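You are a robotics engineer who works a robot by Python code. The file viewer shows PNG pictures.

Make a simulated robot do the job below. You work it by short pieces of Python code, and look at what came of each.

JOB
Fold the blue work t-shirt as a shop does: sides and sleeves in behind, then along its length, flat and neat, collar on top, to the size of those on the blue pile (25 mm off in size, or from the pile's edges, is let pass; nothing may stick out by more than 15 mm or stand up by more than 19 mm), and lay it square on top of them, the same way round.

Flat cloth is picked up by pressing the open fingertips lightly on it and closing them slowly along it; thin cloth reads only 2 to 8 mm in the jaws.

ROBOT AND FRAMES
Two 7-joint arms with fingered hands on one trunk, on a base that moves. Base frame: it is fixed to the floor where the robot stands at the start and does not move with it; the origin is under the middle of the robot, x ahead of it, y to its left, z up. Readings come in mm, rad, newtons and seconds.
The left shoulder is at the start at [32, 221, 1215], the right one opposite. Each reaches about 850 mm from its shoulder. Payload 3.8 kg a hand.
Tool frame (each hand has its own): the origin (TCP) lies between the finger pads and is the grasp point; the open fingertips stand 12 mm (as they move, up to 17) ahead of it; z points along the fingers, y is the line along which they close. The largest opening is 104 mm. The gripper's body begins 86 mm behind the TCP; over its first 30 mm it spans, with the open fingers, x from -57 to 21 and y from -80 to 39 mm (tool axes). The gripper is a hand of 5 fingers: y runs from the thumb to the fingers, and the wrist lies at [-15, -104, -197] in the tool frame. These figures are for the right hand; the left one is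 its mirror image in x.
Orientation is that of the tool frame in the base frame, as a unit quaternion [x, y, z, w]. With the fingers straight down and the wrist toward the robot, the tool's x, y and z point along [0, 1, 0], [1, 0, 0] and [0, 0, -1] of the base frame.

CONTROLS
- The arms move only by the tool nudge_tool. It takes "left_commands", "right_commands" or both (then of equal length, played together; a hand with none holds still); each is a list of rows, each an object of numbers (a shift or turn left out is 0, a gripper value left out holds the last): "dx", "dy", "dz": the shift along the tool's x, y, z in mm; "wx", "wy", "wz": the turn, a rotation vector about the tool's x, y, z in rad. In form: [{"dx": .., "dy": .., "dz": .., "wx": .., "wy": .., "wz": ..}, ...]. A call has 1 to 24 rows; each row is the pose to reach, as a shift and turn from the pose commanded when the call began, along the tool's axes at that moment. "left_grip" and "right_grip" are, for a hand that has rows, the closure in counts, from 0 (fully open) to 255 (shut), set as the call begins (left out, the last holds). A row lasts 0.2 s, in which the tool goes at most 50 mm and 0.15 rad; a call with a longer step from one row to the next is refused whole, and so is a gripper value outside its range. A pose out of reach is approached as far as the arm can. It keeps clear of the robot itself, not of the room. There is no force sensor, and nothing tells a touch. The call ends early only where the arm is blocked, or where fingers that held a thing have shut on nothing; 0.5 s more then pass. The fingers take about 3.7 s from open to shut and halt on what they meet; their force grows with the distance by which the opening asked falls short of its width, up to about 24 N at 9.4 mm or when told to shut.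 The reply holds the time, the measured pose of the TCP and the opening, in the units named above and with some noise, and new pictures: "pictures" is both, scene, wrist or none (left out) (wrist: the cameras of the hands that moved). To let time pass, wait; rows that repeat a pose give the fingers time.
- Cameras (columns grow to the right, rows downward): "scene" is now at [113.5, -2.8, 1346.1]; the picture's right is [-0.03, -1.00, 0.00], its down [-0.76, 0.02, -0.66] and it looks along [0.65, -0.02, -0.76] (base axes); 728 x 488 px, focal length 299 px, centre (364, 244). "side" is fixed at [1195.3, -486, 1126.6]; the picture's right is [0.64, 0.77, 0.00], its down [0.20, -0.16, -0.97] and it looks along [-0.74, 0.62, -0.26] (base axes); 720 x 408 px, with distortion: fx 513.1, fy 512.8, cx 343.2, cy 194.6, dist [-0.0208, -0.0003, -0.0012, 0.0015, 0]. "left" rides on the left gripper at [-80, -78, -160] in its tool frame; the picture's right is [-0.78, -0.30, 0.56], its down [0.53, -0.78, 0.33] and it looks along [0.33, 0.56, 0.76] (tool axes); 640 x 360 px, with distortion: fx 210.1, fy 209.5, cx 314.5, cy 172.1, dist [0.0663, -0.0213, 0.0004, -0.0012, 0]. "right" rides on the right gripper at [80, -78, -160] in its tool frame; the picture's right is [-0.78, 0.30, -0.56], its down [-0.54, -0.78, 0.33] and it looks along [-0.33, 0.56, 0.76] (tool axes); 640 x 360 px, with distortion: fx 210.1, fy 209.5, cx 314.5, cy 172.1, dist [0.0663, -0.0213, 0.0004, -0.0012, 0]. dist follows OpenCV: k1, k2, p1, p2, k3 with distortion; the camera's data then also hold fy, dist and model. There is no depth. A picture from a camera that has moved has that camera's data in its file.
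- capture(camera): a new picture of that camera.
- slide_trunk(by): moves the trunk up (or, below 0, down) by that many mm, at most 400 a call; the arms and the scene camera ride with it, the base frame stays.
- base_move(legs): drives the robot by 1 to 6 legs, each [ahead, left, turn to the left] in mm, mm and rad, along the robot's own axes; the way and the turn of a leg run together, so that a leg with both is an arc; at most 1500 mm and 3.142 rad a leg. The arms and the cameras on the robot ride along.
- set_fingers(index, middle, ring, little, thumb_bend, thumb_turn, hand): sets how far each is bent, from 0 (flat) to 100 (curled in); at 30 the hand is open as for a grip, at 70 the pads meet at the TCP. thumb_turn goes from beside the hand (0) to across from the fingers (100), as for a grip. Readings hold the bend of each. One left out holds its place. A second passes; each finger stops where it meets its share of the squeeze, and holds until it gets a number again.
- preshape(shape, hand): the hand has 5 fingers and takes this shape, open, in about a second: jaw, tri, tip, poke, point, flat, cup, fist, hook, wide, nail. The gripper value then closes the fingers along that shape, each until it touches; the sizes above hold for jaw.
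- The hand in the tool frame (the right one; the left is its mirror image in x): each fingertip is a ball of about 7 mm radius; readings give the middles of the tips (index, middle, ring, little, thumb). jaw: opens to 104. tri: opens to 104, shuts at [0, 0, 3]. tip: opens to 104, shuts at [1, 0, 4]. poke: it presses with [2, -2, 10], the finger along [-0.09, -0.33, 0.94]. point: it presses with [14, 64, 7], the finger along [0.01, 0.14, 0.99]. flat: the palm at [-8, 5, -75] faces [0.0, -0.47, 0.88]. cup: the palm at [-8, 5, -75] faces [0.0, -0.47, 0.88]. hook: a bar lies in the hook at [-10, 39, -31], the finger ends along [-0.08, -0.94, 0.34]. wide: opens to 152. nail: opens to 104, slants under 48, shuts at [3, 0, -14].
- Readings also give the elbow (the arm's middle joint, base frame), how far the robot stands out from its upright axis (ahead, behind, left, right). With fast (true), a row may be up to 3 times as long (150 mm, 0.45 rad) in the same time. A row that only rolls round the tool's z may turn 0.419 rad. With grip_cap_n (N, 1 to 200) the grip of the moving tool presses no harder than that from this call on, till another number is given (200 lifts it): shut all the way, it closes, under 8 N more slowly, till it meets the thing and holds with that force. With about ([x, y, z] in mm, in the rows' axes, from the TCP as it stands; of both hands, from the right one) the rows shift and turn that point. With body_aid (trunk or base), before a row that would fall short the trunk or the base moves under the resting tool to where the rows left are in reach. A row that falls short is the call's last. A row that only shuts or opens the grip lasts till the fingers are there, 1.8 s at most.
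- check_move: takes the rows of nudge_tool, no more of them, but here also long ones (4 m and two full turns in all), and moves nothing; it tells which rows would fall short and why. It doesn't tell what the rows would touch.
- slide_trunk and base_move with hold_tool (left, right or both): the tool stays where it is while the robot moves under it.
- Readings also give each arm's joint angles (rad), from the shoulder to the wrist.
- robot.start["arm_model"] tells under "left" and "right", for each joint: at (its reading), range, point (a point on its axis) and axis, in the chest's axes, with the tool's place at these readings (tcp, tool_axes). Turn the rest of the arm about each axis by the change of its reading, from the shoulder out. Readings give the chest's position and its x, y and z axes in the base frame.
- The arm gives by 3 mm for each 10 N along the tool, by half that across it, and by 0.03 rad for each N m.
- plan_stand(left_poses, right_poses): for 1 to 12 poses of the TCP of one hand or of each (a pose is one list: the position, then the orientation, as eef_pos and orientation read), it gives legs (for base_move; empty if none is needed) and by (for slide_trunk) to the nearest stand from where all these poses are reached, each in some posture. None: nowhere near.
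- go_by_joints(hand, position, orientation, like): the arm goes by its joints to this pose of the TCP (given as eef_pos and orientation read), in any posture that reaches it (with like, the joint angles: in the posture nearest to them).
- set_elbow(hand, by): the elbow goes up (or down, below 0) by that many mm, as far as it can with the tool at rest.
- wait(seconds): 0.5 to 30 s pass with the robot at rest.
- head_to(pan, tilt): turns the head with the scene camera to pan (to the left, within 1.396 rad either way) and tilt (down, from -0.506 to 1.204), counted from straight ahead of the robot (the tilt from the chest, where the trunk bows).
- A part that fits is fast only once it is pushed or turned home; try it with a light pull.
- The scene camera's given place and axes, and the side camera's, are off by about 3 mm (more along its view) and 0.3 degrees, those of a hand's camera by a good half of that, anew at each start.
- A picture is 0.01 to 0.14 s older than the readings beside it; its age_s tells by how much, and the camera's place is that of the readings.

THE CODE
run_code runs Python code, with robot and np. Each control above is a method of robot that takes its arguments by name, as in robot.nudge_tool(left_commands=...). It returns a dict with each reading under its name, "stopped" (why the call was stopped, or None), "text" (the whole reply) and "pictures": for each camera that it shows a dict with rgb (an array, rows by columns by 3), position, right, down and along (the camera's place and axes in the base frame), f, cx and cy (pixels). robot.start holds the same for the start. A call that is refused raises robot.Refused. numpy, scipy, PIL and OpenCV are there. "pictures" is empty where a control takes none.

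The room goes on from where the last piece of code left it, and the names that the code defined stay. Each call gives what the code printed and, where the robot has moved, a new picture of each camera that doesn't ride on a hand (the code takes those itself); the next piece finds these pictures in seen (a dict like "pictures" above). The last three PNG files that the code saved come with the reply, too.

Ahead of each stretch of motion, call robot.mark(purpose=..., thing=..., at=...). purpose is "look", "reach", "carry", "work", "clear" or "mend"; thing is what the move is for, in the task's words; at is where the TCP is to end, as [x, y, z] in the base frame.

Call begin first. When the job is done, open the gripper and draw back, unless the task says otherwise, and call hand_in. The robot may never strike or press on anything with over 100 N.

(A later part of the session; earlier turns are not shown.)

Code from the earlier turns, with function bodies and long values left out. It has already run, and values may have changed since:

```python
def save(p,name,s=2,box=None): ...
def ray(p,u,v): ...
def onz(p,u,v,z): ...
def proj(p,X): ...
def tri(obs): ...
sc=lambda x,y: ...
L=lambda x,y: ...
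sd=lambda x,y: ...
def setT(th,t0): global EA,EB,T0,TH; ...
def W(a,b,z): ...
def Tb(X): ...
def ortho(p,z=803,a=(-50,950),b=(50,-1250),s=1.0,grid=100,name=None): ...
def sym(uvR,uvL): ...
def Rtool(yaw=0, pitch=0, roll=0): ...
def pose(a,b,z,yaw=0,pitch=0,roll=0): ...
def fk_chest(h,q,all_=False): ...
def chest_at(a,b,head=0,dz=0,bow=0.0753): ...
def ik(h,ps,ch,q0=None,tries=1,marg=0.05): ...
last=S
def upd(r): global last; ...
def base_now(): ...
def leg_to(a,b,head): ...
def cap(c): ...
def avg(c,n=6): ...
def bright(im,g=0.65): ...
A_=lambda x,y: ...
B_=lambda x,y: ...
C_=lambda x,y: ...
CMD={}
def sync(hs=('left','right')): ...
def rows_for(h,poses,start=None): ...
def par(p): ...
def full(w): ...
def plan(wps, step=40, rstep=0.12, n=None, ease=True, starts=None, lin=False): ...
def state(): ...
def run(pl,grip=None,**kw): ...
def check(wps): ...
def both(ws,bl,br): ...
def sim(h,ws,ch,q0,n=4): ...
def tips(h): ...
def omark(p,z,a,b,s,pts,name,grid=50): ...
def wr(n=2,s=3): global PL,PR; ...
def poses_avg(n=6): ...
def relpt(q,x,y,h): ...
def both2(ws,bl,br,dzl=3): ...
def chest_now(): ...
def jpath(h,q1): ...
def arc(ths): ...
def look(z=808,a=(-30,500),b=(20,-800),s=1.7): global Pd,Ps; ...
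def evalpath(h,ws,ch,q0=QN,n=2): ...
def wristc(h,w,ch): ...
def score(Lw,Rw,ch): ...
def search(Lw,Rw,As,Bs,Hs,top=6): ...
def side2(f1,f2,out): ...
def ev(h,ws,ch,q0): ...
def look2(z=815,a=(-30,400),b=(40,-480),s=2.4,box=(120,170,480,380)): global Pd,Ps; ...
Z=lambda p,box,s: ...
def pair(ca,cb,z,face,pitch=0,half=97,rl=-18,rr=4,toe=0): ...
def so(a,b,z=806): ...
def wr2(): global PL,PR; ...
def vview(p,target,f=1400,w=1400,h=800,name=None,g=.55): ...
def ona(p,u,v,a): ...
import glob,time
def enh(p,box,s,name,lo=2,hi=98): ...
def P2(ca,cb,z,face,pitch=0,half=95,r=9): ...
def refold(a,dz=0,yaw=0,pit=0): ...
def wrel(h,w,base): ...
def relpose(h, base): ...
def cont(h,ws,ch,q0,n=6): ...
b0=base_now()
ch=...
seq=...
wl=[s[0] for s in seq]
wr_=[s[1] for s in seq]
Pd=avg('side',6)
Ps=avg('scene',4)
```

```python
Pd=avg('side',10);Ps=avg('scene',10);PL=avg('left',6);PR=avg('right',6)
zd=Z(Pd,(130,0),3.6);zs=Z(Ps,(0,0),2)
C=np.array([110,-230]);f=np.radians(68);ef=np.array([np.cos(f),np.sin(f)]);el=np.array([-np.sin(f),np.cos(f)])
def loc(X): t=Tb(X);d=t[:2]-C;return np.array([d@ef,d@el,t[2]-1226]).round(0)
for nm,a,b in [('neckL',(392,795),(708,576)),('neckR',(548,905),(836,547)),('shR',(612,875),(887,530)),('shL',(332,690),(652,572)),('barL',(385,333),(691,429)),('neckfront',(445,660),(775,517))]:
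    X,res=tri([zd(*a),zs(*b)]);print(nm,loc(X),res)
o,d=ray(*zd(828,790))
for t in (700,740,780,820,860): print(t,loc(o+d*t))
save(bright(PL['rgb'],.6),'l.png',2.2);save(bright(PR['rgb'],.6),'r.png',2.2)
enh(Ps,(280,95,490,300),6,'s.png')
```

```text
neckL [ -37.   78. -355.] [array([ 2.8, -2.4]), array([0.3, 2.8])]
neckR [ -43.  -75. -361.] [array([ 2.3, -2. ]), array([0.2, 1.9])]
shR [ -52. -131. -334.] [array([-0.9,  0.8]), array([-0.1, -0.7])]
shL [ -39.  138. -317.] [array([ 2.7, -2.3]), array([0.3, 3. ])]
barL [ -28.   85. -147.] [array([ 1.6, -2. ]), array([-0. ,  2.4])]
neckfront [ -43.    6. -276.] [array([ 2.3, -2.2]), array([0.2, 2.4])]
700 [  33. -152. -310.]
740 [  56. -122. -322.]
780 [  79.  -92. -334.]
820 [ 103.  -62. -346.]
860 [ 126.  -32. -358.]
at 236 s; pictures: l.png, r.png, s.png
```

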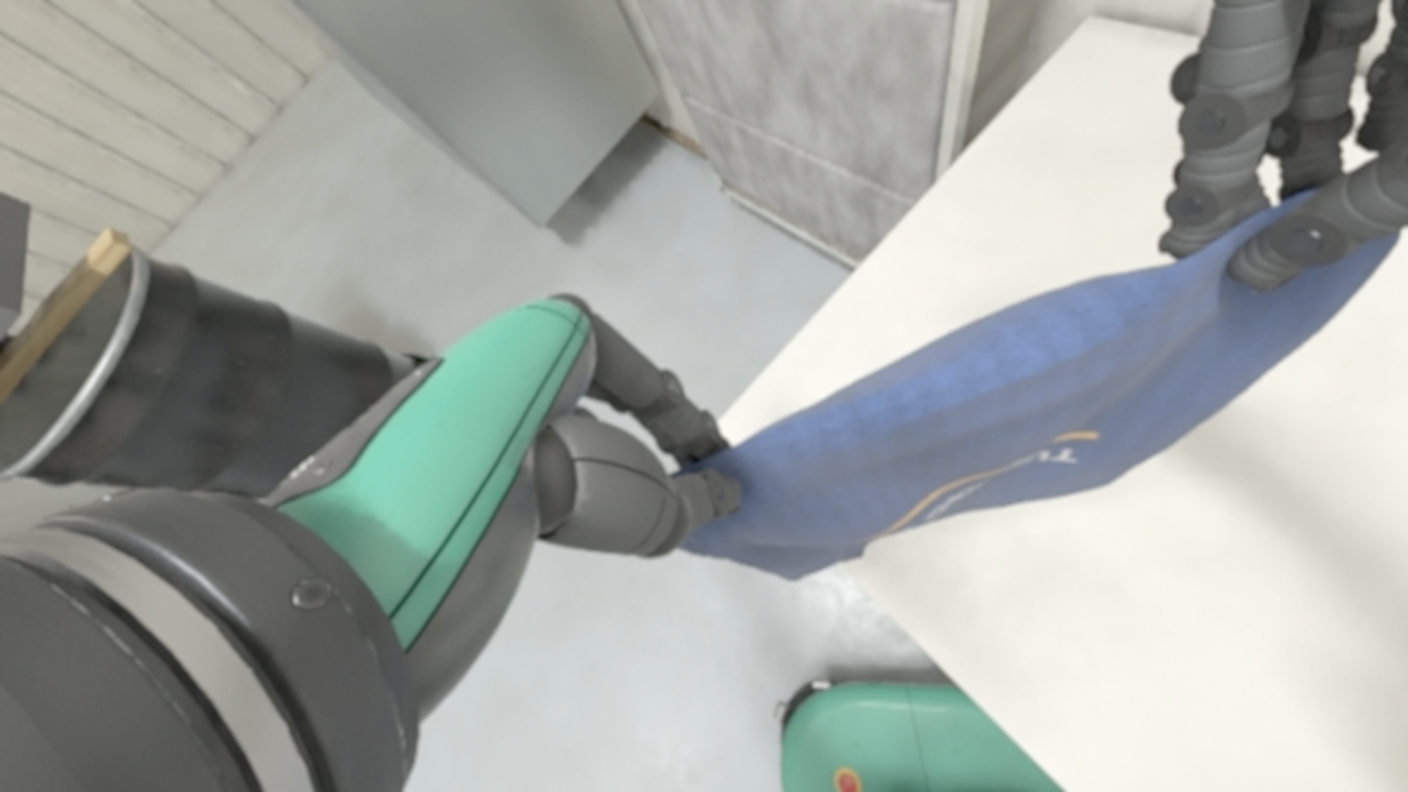

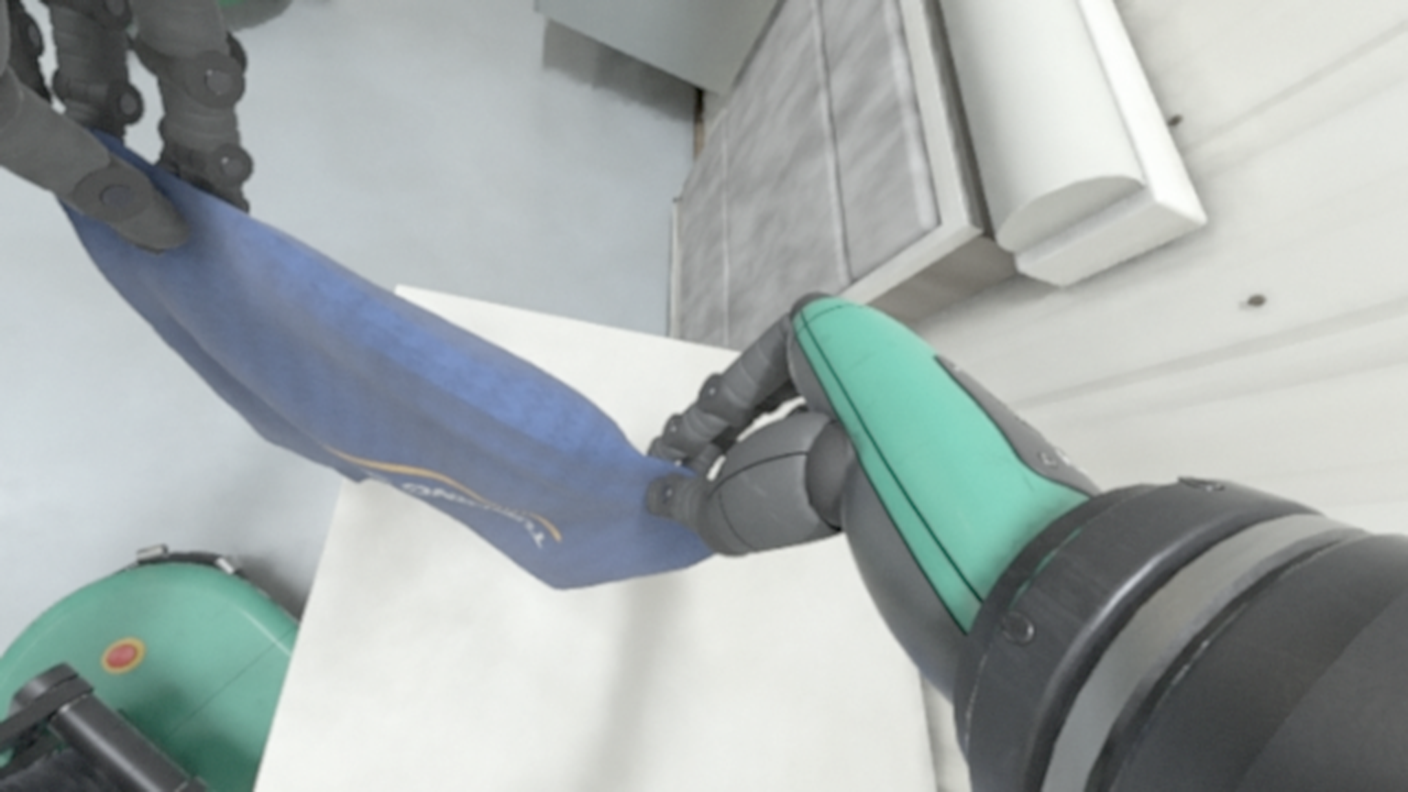

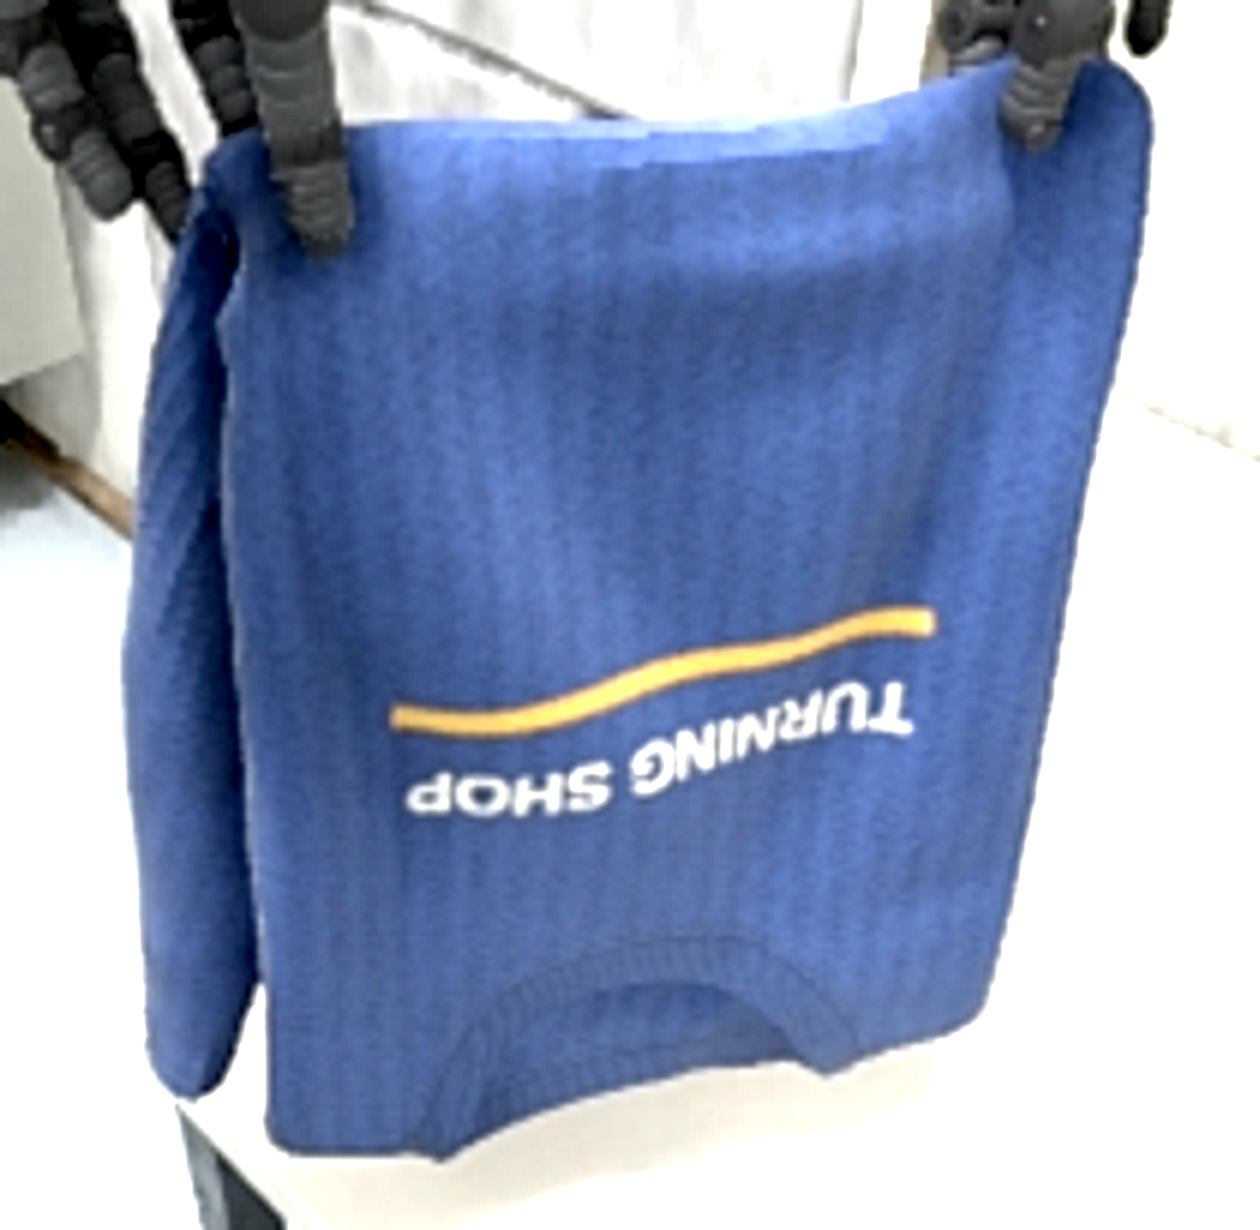

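```python
for dzz in (300,312,324):
    print(dzz,'side',[loc(onz(*zd(x,y),1226-dzz))[:2] for x,y in [(828,785),(800,797),(730,808),(625,811)]],'scene',[loc(onz(*Z(Ps,(280,95),6)(x,y),1226-dzz))[:2] for x,y in [(150,1065),(190,1098),(225,1080)]])
enh(Pd,(210,0,390,270),5,'c.png')
omark(Pd,802,(-30,420),(50,-550),2,[],'a.png')
```

```text
300 side [array([  16., -173.]), array([  -1., -179.]), array([ -28., -175.]), array([ -59., -156.])] scene [array([  5., 170.]), array([-14., 160.]), array([-11., 147.])]
312 side [array([  40., -143.]), array([  22., -149.]), array([  -7., -144.]), array([ -40., -125.])] scene [array([ 14., 170.]), array([ -5., 160.]), array([ -1., 146.])]
324 side [array([  63., -113.]), array([  45., -119.]), array([  14., -114.]), array([-21., -93.])] scene [array([ 24., 169.]), array([  5., 159.]), array([  8., 145.])]
at 236 s; pictures: c.png, a.png
```

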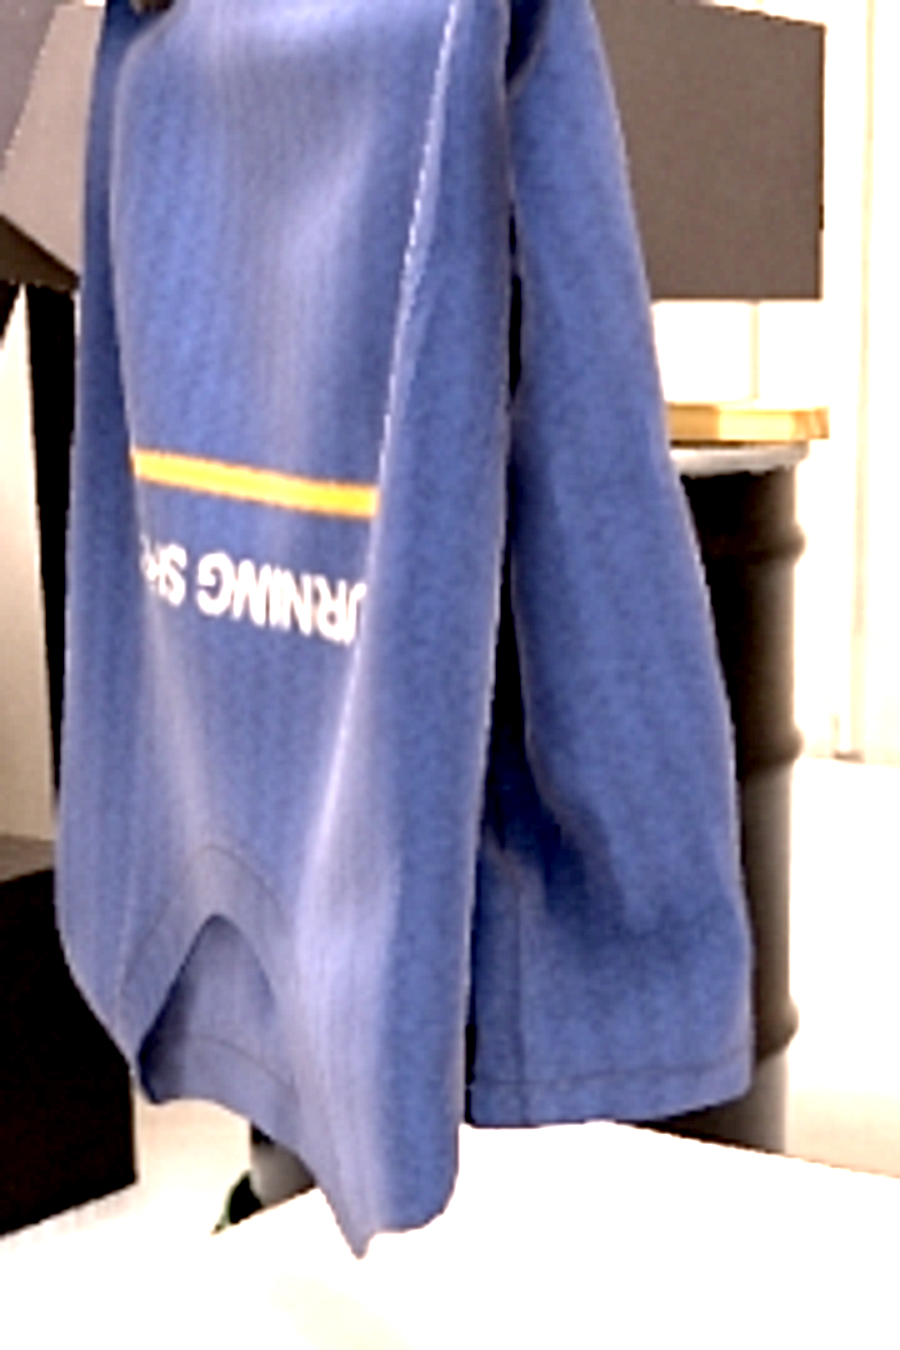

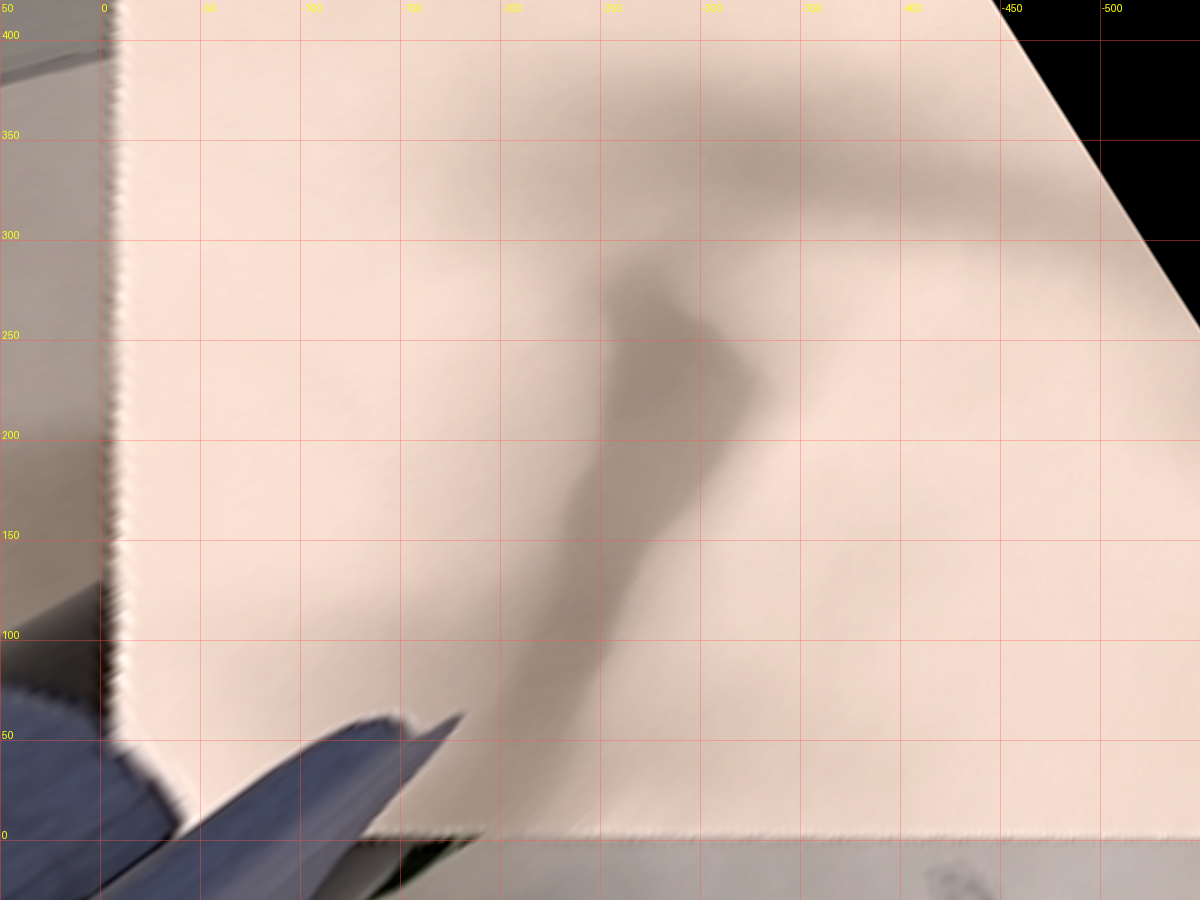

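```python
robot.mark(purpose='work',thing='side flaps of the hanging blue t-shirt',at=list(map(float,W(22,-194,1225))))
L,R_=pair(110,-230,1225,68,-6,96.5,-28,26)
check({'left':[L],'right':[R_]})
r=run(plan({'left':[L],'right':[R_]},rstep=0.09))
state();Pd=avg('side',8);Ps=avg('scene',8)
enh(Pd,(210,0,390,270),4,'c1.png');enh(Ps,(280,95,490,300),5,'s1.png');side2('c1.png','s1.png','c.png')
omark(Pd,802,(-30,420),(50,-550),2,[],'a.png')
```

```text
every row is in reach
left fingertips at the last pose, as now bent (base frame): [[455.0, -52.0, 1225.0], [445.0, -53.0, 1218.0], [423.0, -54.0, 1212.0], [405.0, -51.0, 1217.0], [449.0, -68.0, 1225.0]]
right fingertips at the last pose, as now bent (base frame): [[630.0, -68.0, 1226.0], [646.0, -68.0, 1218.0], [663.0, -72.0, 1213.0], [681.0, -73.0, 1219.0], [636.0, -85.0, 1224.0]]
left meas [  21.2 -192.7 1226.4   68.    -6.1  -28. ] cmd [  20.5 -193.9 1225.    68.    -6.   -28. ] gap 0.0 q [ 1.23  0.51 -0.77  1.93  0.88 -1.75  1.5 ] elbow [-361. -168. 1202.]
right meas [ 197.9 -266.1 1226.3   68.2   -5.8   25.7] cmd [ 199.5 -266.1 1225.    68.    -6.    26. ] gap 0.0 q [ 1.13  0.4  -0.3   1.44  1.05 -1.79  0.37] elbow [ 153. -597. 1181.]
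base [-272.3 -597.    49.9] chest z 1279.1 clock 237.5
at 239 s; pictures: scene, side, s1.png, c.png, a.png
```

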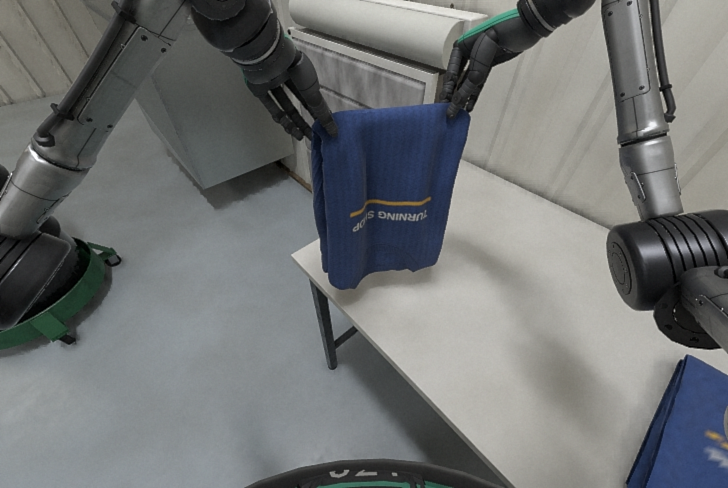

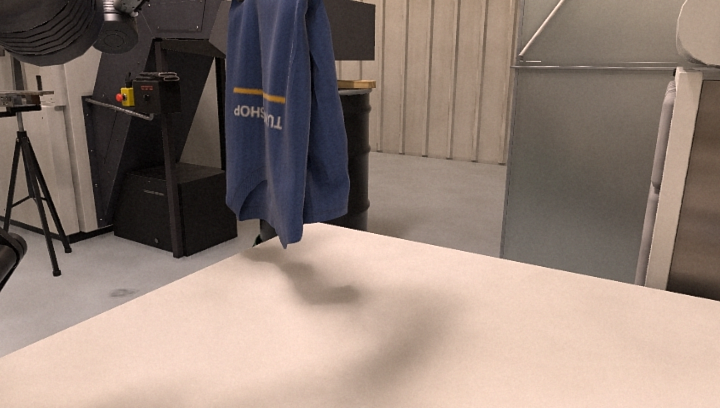

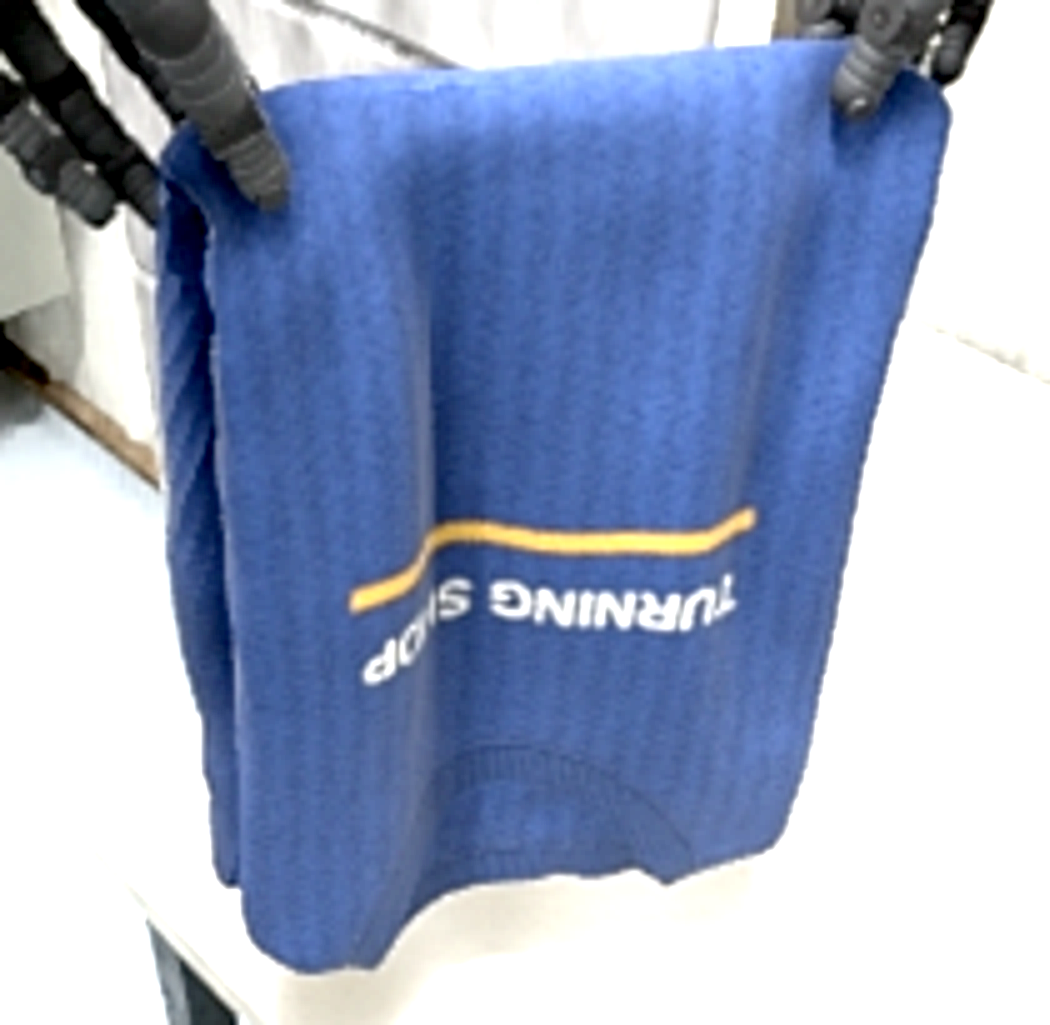

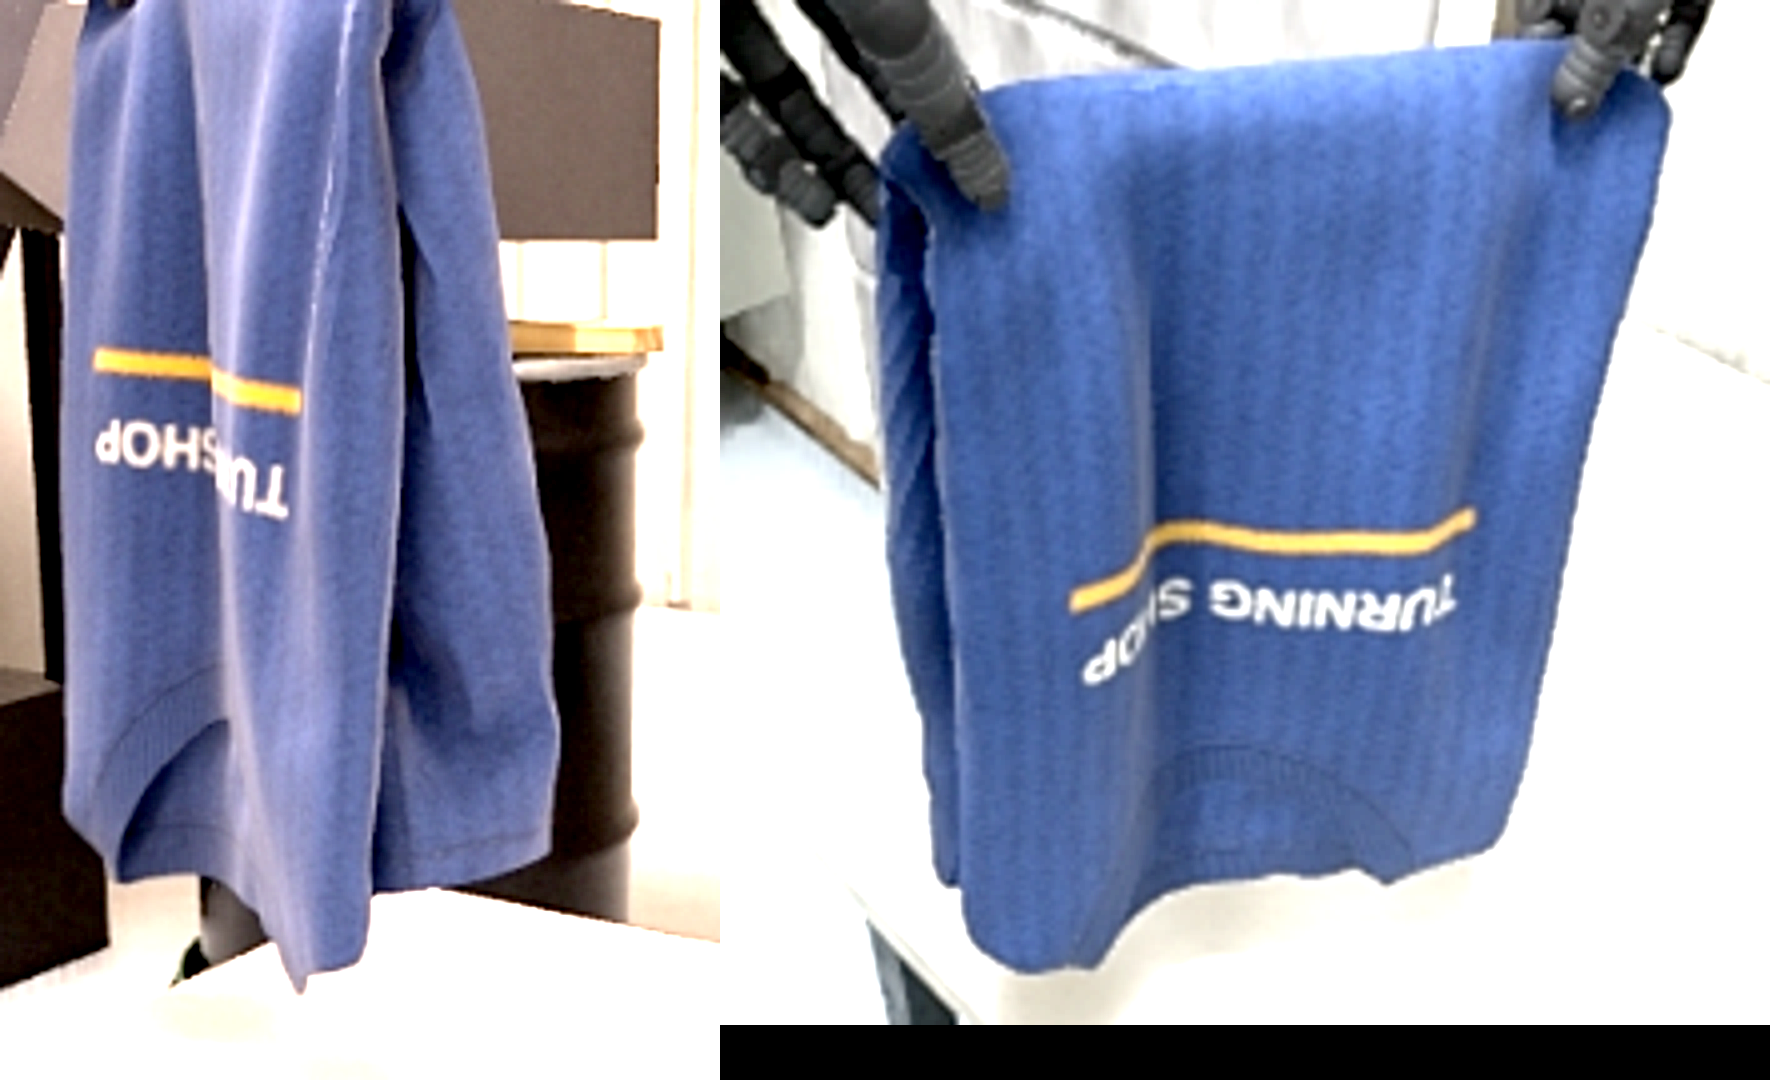

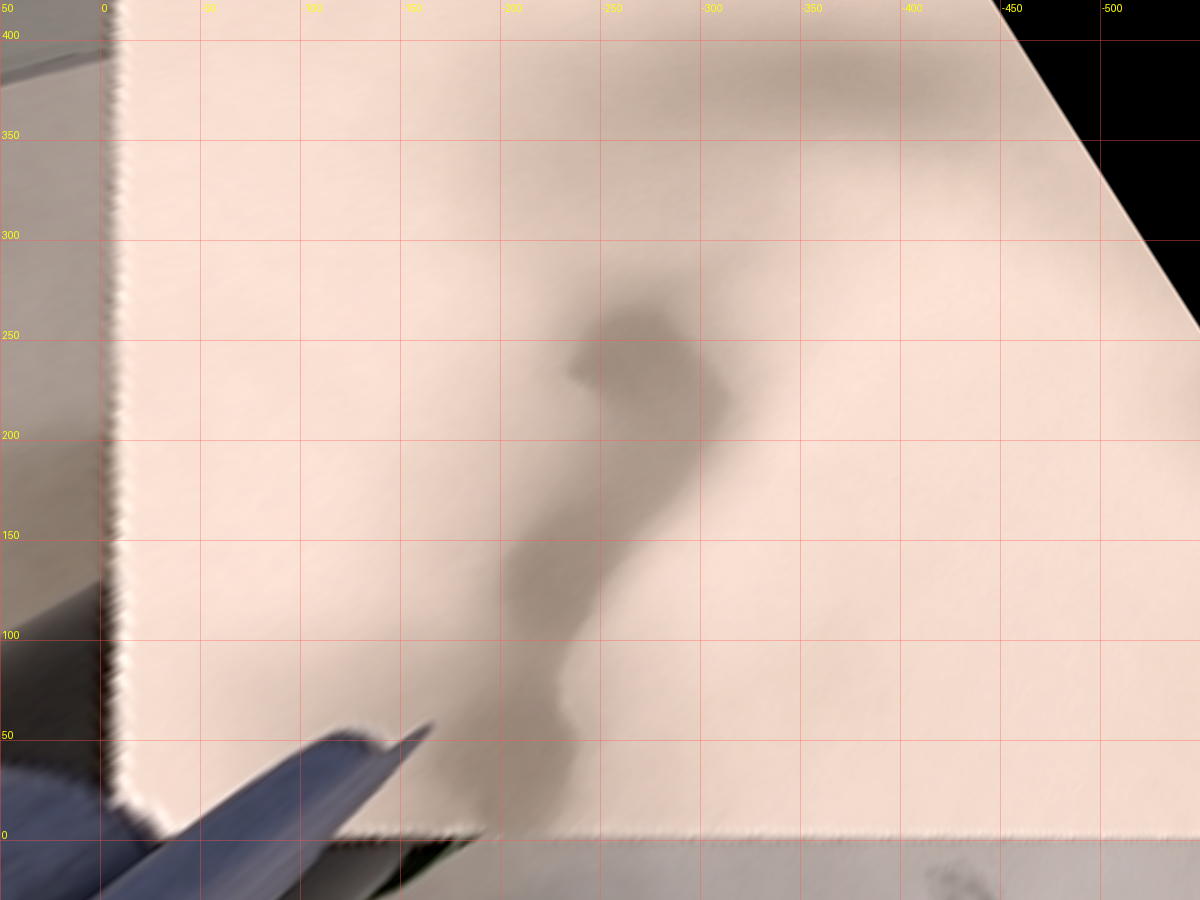

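```python
zd=Z(Pd,(210,0),4);zs=Z(Ps,(280,95),5)
for nm,a,b in [('neckL',(120,882),(372,968)),('neckR',(300,992),(668,883)),('shR',(362,960),(778,848)),('shL',(66,815),(248,945))]:
    X,res=tri([zd(*a),zs(*b)]);print(nm,loc(X),res)
for dzz in (295,305,315):
    print(dzz,'side',[loc(onz(*zd(x,y),1226-dzz))[:2] for x,y in [(550,853),(500,872),(440,887),(375,892)]],'scene',[loc(onz(*zs(x,y),1226-dzz))[:2] for x,y in [(214,875),(235,887)]])
PL=avg('left',4);PR=avg('right',4);save(bright(PL['rgb'],.6),'l.png',2);save(bright(PR['rgb'],.6),'r.png',2)
```

```text
neckL [ -37.   77. -355.] [array([ 2.1, -1.7]), array([0.2, 2. ])]
neckR [ -35.  -68. -360.] [array([ 2. , -1.8]), array([0.2, 1.6])]
shR [ -42. -116. -337.] [array([-1.2,  1.1]), array([-0.1, -0.9])]
shL [ -31.  129. -334.] [array([ 5.2, -4.5]), array([0.6, 5.6])]
295 side [array([   6., -159.]), array([ -19., -167.]), array([ -43., -169.]), array([ -62., -161.])] scene [array([ -6., 135.]), array([-15., 128.])]
305 side [array([  26., -133.]), array([  -1., -141.]), array([ -26., -143.]), array([ -46., -135.])] scene [array([  2., 133.]), array([ -7., 127.])]
315 side [array([  45., -106.]), array([  17., -115.]), array([  -9., -117.]), array([ -30., -108.])] scene [array([ 10., 132.]), array([  0., 126.])]
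at 239 s; pictures: l.png, r.png
```

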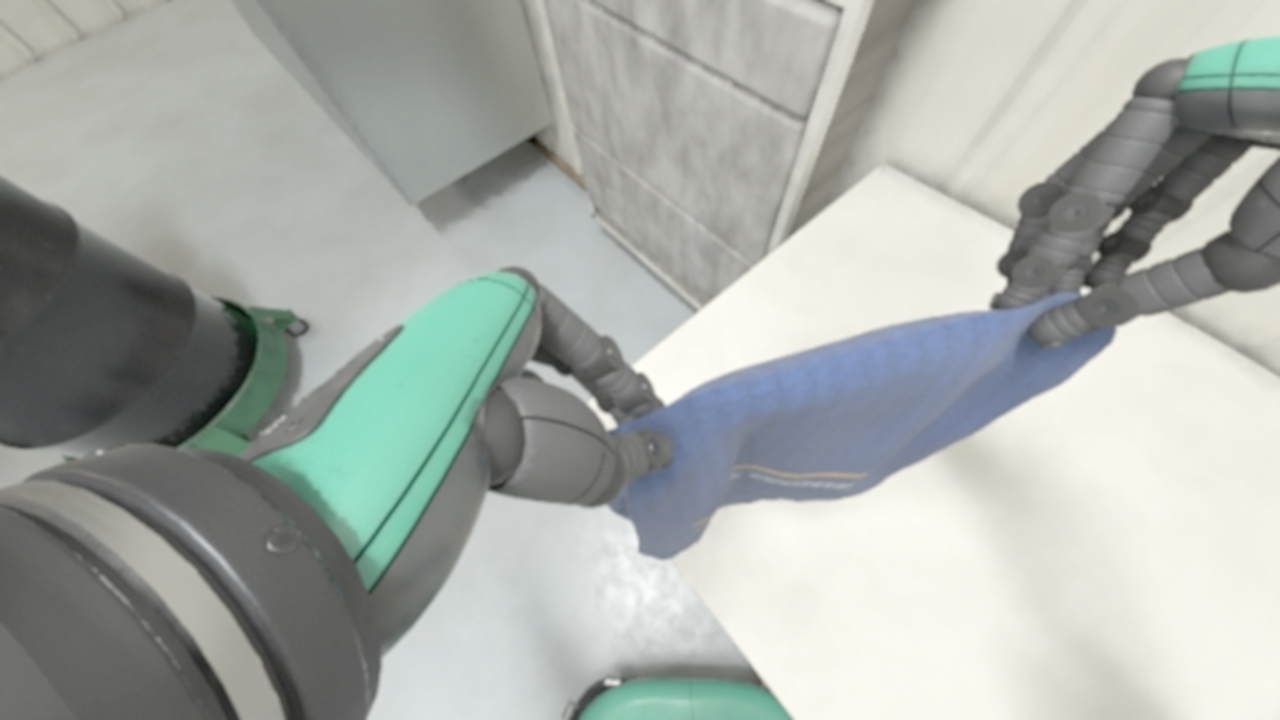

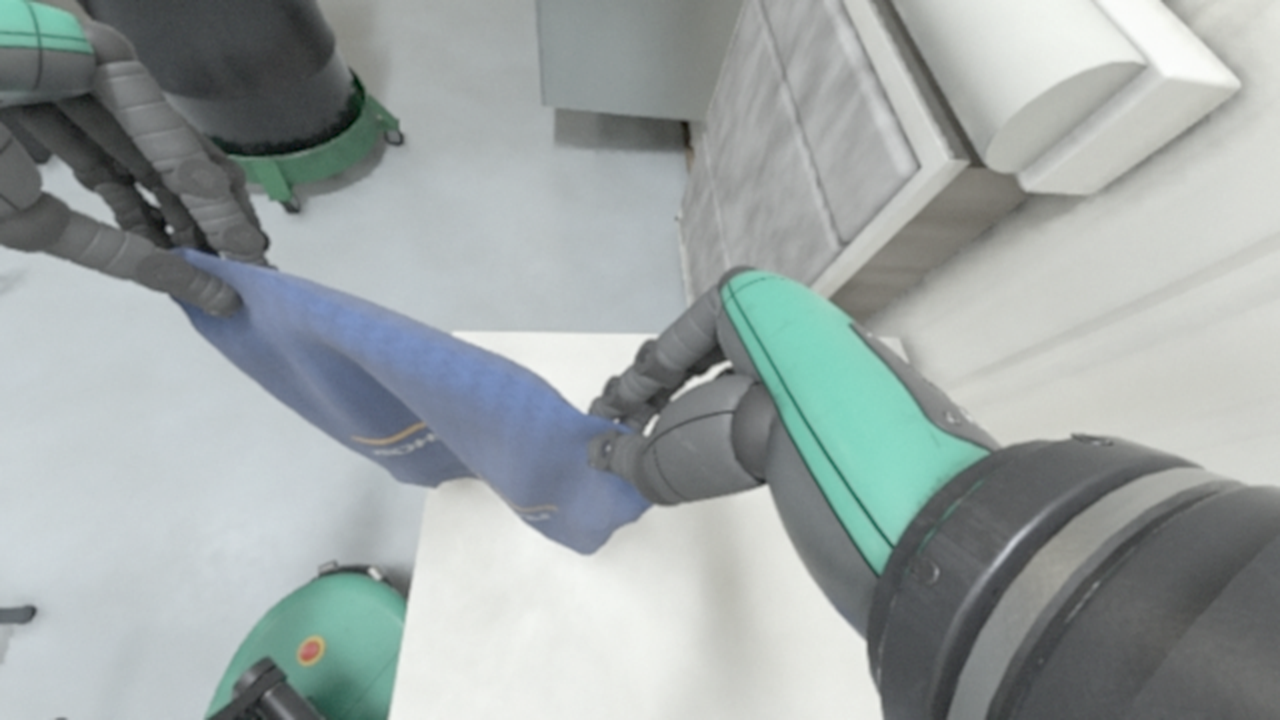

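```python
b0=base_now();f=np.radians(b0[2])
cc=(b0[0]+410*np.cos(f),b0[1]+410*np.sin(f))
L,R_=pair(cc[0],cc[1],1225,b0[2],-6,96,-16,15)
ch=chest_now();Qs={}
for h,w in(('left',L),('right',R_)):
    em,Q=cont(h,[par(CMD[h]),w],ch,last[h+'_joint angles']);print(h,em,Q[-1].round(2));Qs[h]=Q[-1]
check({'left':[L],'right':[R_]})
PP=lambda a,z,p,b=-920,r=15: pair(a,b,z,0,p,96,-r-1,r)
for base,dz,seq in [((-460,-920,0),60,[PP(-50,1225,-6),PP(-50,1050,-25),PP(-45,900,-45),PP(40,870,-45),PP(130,890,-35)]),
                    ((-215,-920,0),-20,[PP(290,900,-35),PP(380,890,-25),PP(445,862,-15)]),
                    ((-200,-920,0),-20,[PP(290,900,-35),PP(380,890,-30),PP(445,862,-25)]),
                    ((-200,-920,0),-100,[PP(290,900,-35),PP(380,890,-30),PP(445,862,-25)]),
                    ((-215,-920,0),60,[PP(290,900,-35),PP(380,890,-20),PP(445,862,-5)])]:
    ch=chest_at(*base,dz)
    for i,h in enumerate(('left','right')):
        em,Q=cont(h,[s[i] for s in seq],ch,Qs[h] if base[0]<-400 else [1.2,0.6,-1.2,1.5,1.0,-1.3,1.0]);print(base,dz,h,round(em),'q4',Q[::6,3].round(2),'q6',Q[::6,5].round(2))
```

```text
left 5.017066857031983e-05 [ 1.19  0.71 -0.64  2.16  1.17 -1.85  1.2 ]
right 0.00026734541254473676 [ 1.12  0.62 -0.56  2.16  1.09 -1.96  1.15]
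every row is in reach
left fingertips at the last pose, as now bent (base frame): [[367.0, -113.0, 1224.0], [356.0, -110.0, 1219.0], [334.0, -103.0, 1218.0], [319.0, -95.0, 1226.0], [356.0, -126.0, 1224.0]]
right fingertips at the last pose, as now bent (base frame): [[528.0, -182.0, 1224.0], [544.0, -187.0, 1219.0], [560.0, -197.0, 1218.0], [576.0, -202.0, 1227.0], [529.0, -200.0, 1223.0]]
(-460, -920, 0) 60 left 0 q4 [2.21 2.08 1.6  1.07 0.66] q6 [-1.89 -1.69 -1.59 -1.52 -1.35]
(-460, -920, 0) 60 right 0 q4 [2.21 2.08 1.6  1.06 0.65] q6 [-1.96 -1.75 -1.64 -1.55 -1.37]
(-215, -920, 0) -20 left 0 q4 [1.45 1.12 0.83] q6 [-1.48 -1.31 -1.07]
(-215, -920, 0) -20 right 0 q4 [1.45 1.12 0.83] q6 [-1.49 -1.32 -1.08]
(-200, -920, 0) -20 left 0 q4 [1.53 1.1  0.59] q6 [-1.48 -1.38 -1.21]
(-200, -920, 0) -20 right 0 q4 [1.53 1.09 0.58] q6 [-1.49 -1.39 -1.21]
(-200, -920, 0) -100 left 0 q4 [1.57 1.15 0.73] q6 [-1.63 -1.52 -1.36]
(-200, -920, 0) -100 right 0 q4 [1.56 1.15 0.73] q6 [-1.64 -1.53 -1.36]
(-215, -920, 0) 60 left 0 q4 [1.34 1.11 0.89] q6 [-1.34 -1.09 -0.76]
(-215, -920, 0) 60 right 0 q4 [1.34 1.11 0.89] q6 [-1.35 -1.1  -0.77]
at 239 s; pictures: scene, side
```

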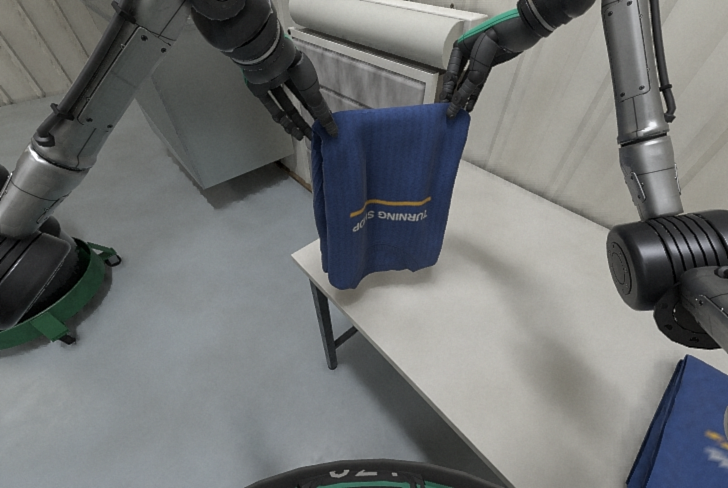

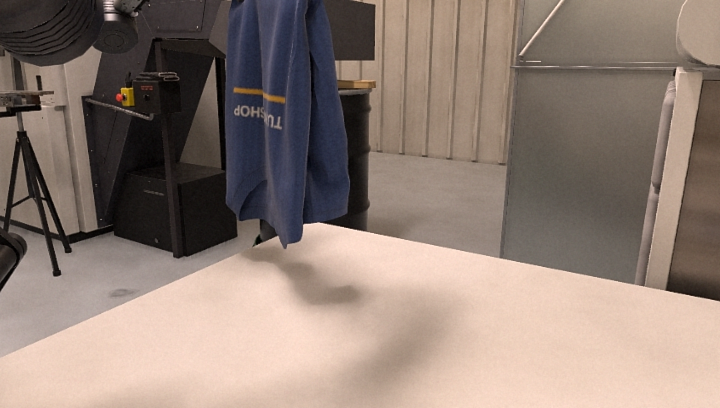

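```python
robot.mark(purpose='carry',thing='folded blue t-shirt',at=list(map(float,W(445,-825,860))))
r=run(plan({'left':[L],'right':[R_]},step=22,rstep=0.08))
Pd=avg('side',4);Ps=avg('scene',4)
enh(Pd,(100,0,390,280),3.6,'c1.png');enh(Ps,(230,95,500,350),4,'s1.png');side2('c1.png','s1.png','c.png')
print(Tb([0,0,0]));state()
```

```text
[-387.68887131   -2.31064106    0.        ]
left meas [ -81.2 -220.4 1226.2   50.    -6.   -15.9] cmd [ -81.6 -221.5 1225.    49.9   -6.   -16. ] gap 0.0 q [ 1.27  0.78 -0.73  2.16  1.23 -1.78  1.23] elbow [-438. -153. 1227.]
right meas [  63.6 -344.9 1224.9   49.6   -6.    14.8] cmd [  65.2 -345.2 1225.    49.9   -6.    15. ] gap 0.0 q [ 1.29  0.78 -0.76  2.16  1.23 -1.78  1.24] elbow [ 194. -683. 1232.]
base [-272.3 -597.    49.9] chest z 1279.6 clock 241.5
at 243 s; pictures: scene, side, c1.png, s1.png
```

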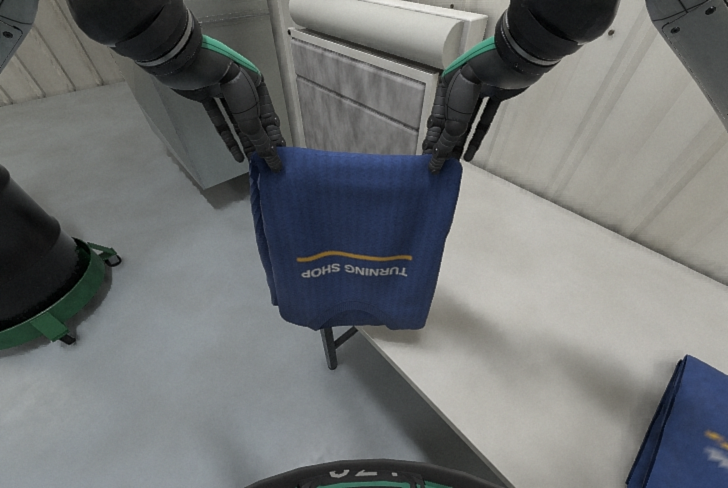

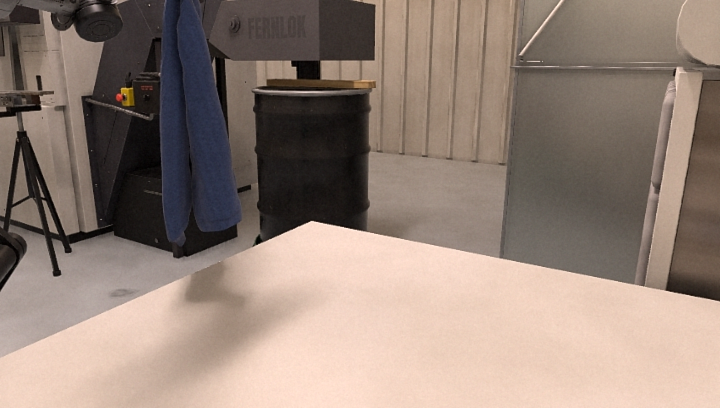

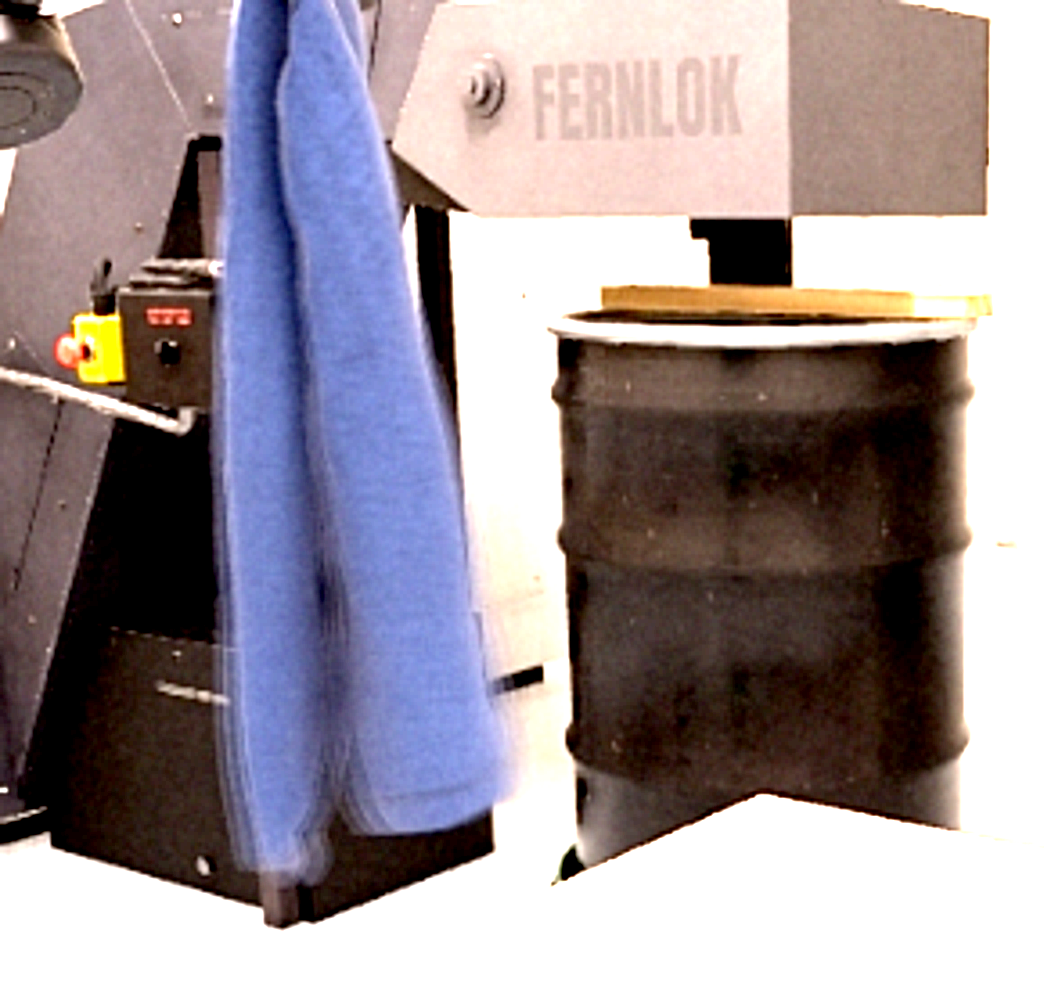

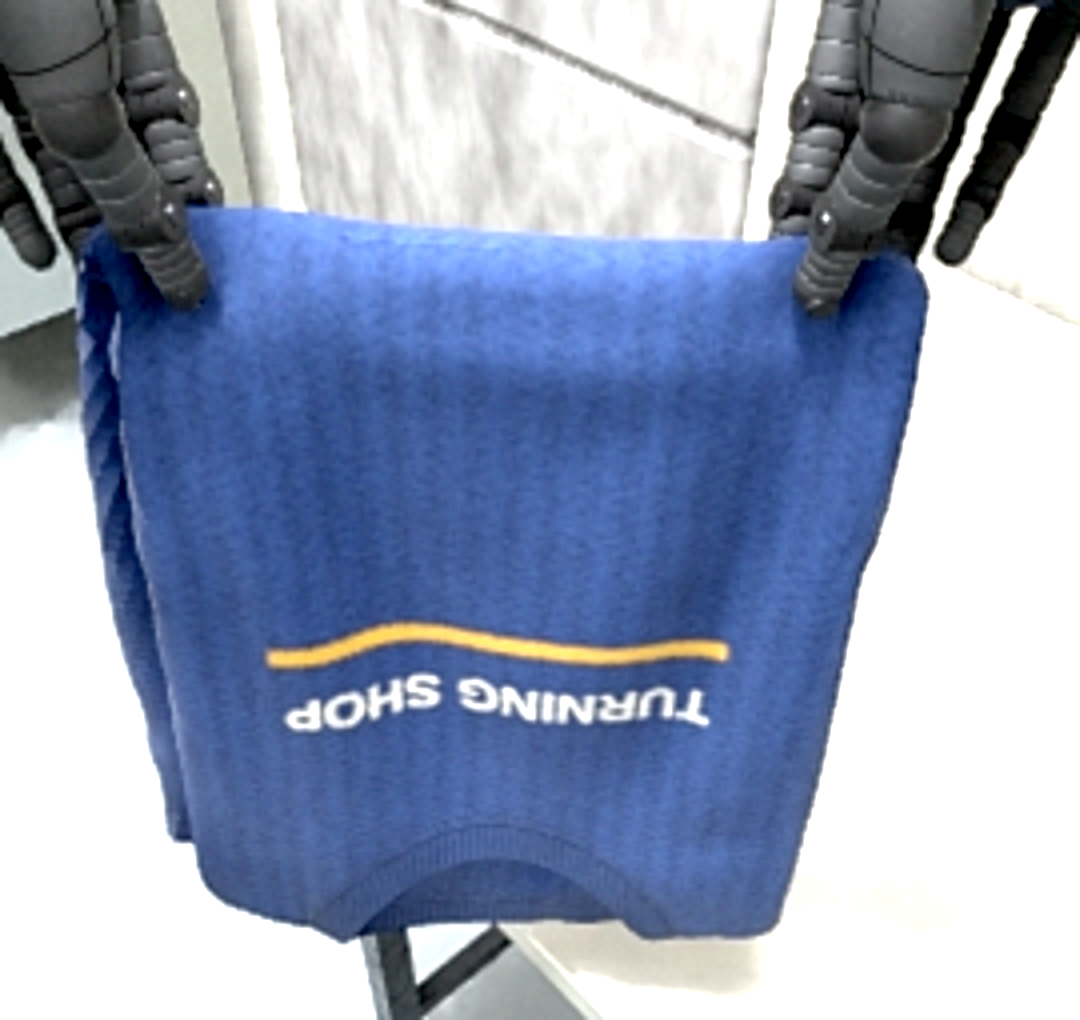

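```python
time.sleep(3)
Pd=avg('side',6);Ps=avg('scene',6)
enh(Pd,(140,0,270,260),4.2,'c1.png',1,99.9);enh(Ps,(230,115,490,350),4.4,'s1.png');side2('c1.png','s1.png','cc.png')
C=np.array(cc);f=np.radians(49.9);ef=np.array([np.cos(f),np.sin(f)]);el=np.array([-np.sin(f),np.cos(f)])
omark(Pd,802,(-30,320),(-150,-550),2,[],'a.png')
```

```text
at 243 s; pictures: s1.png, cc.png, a.png
```

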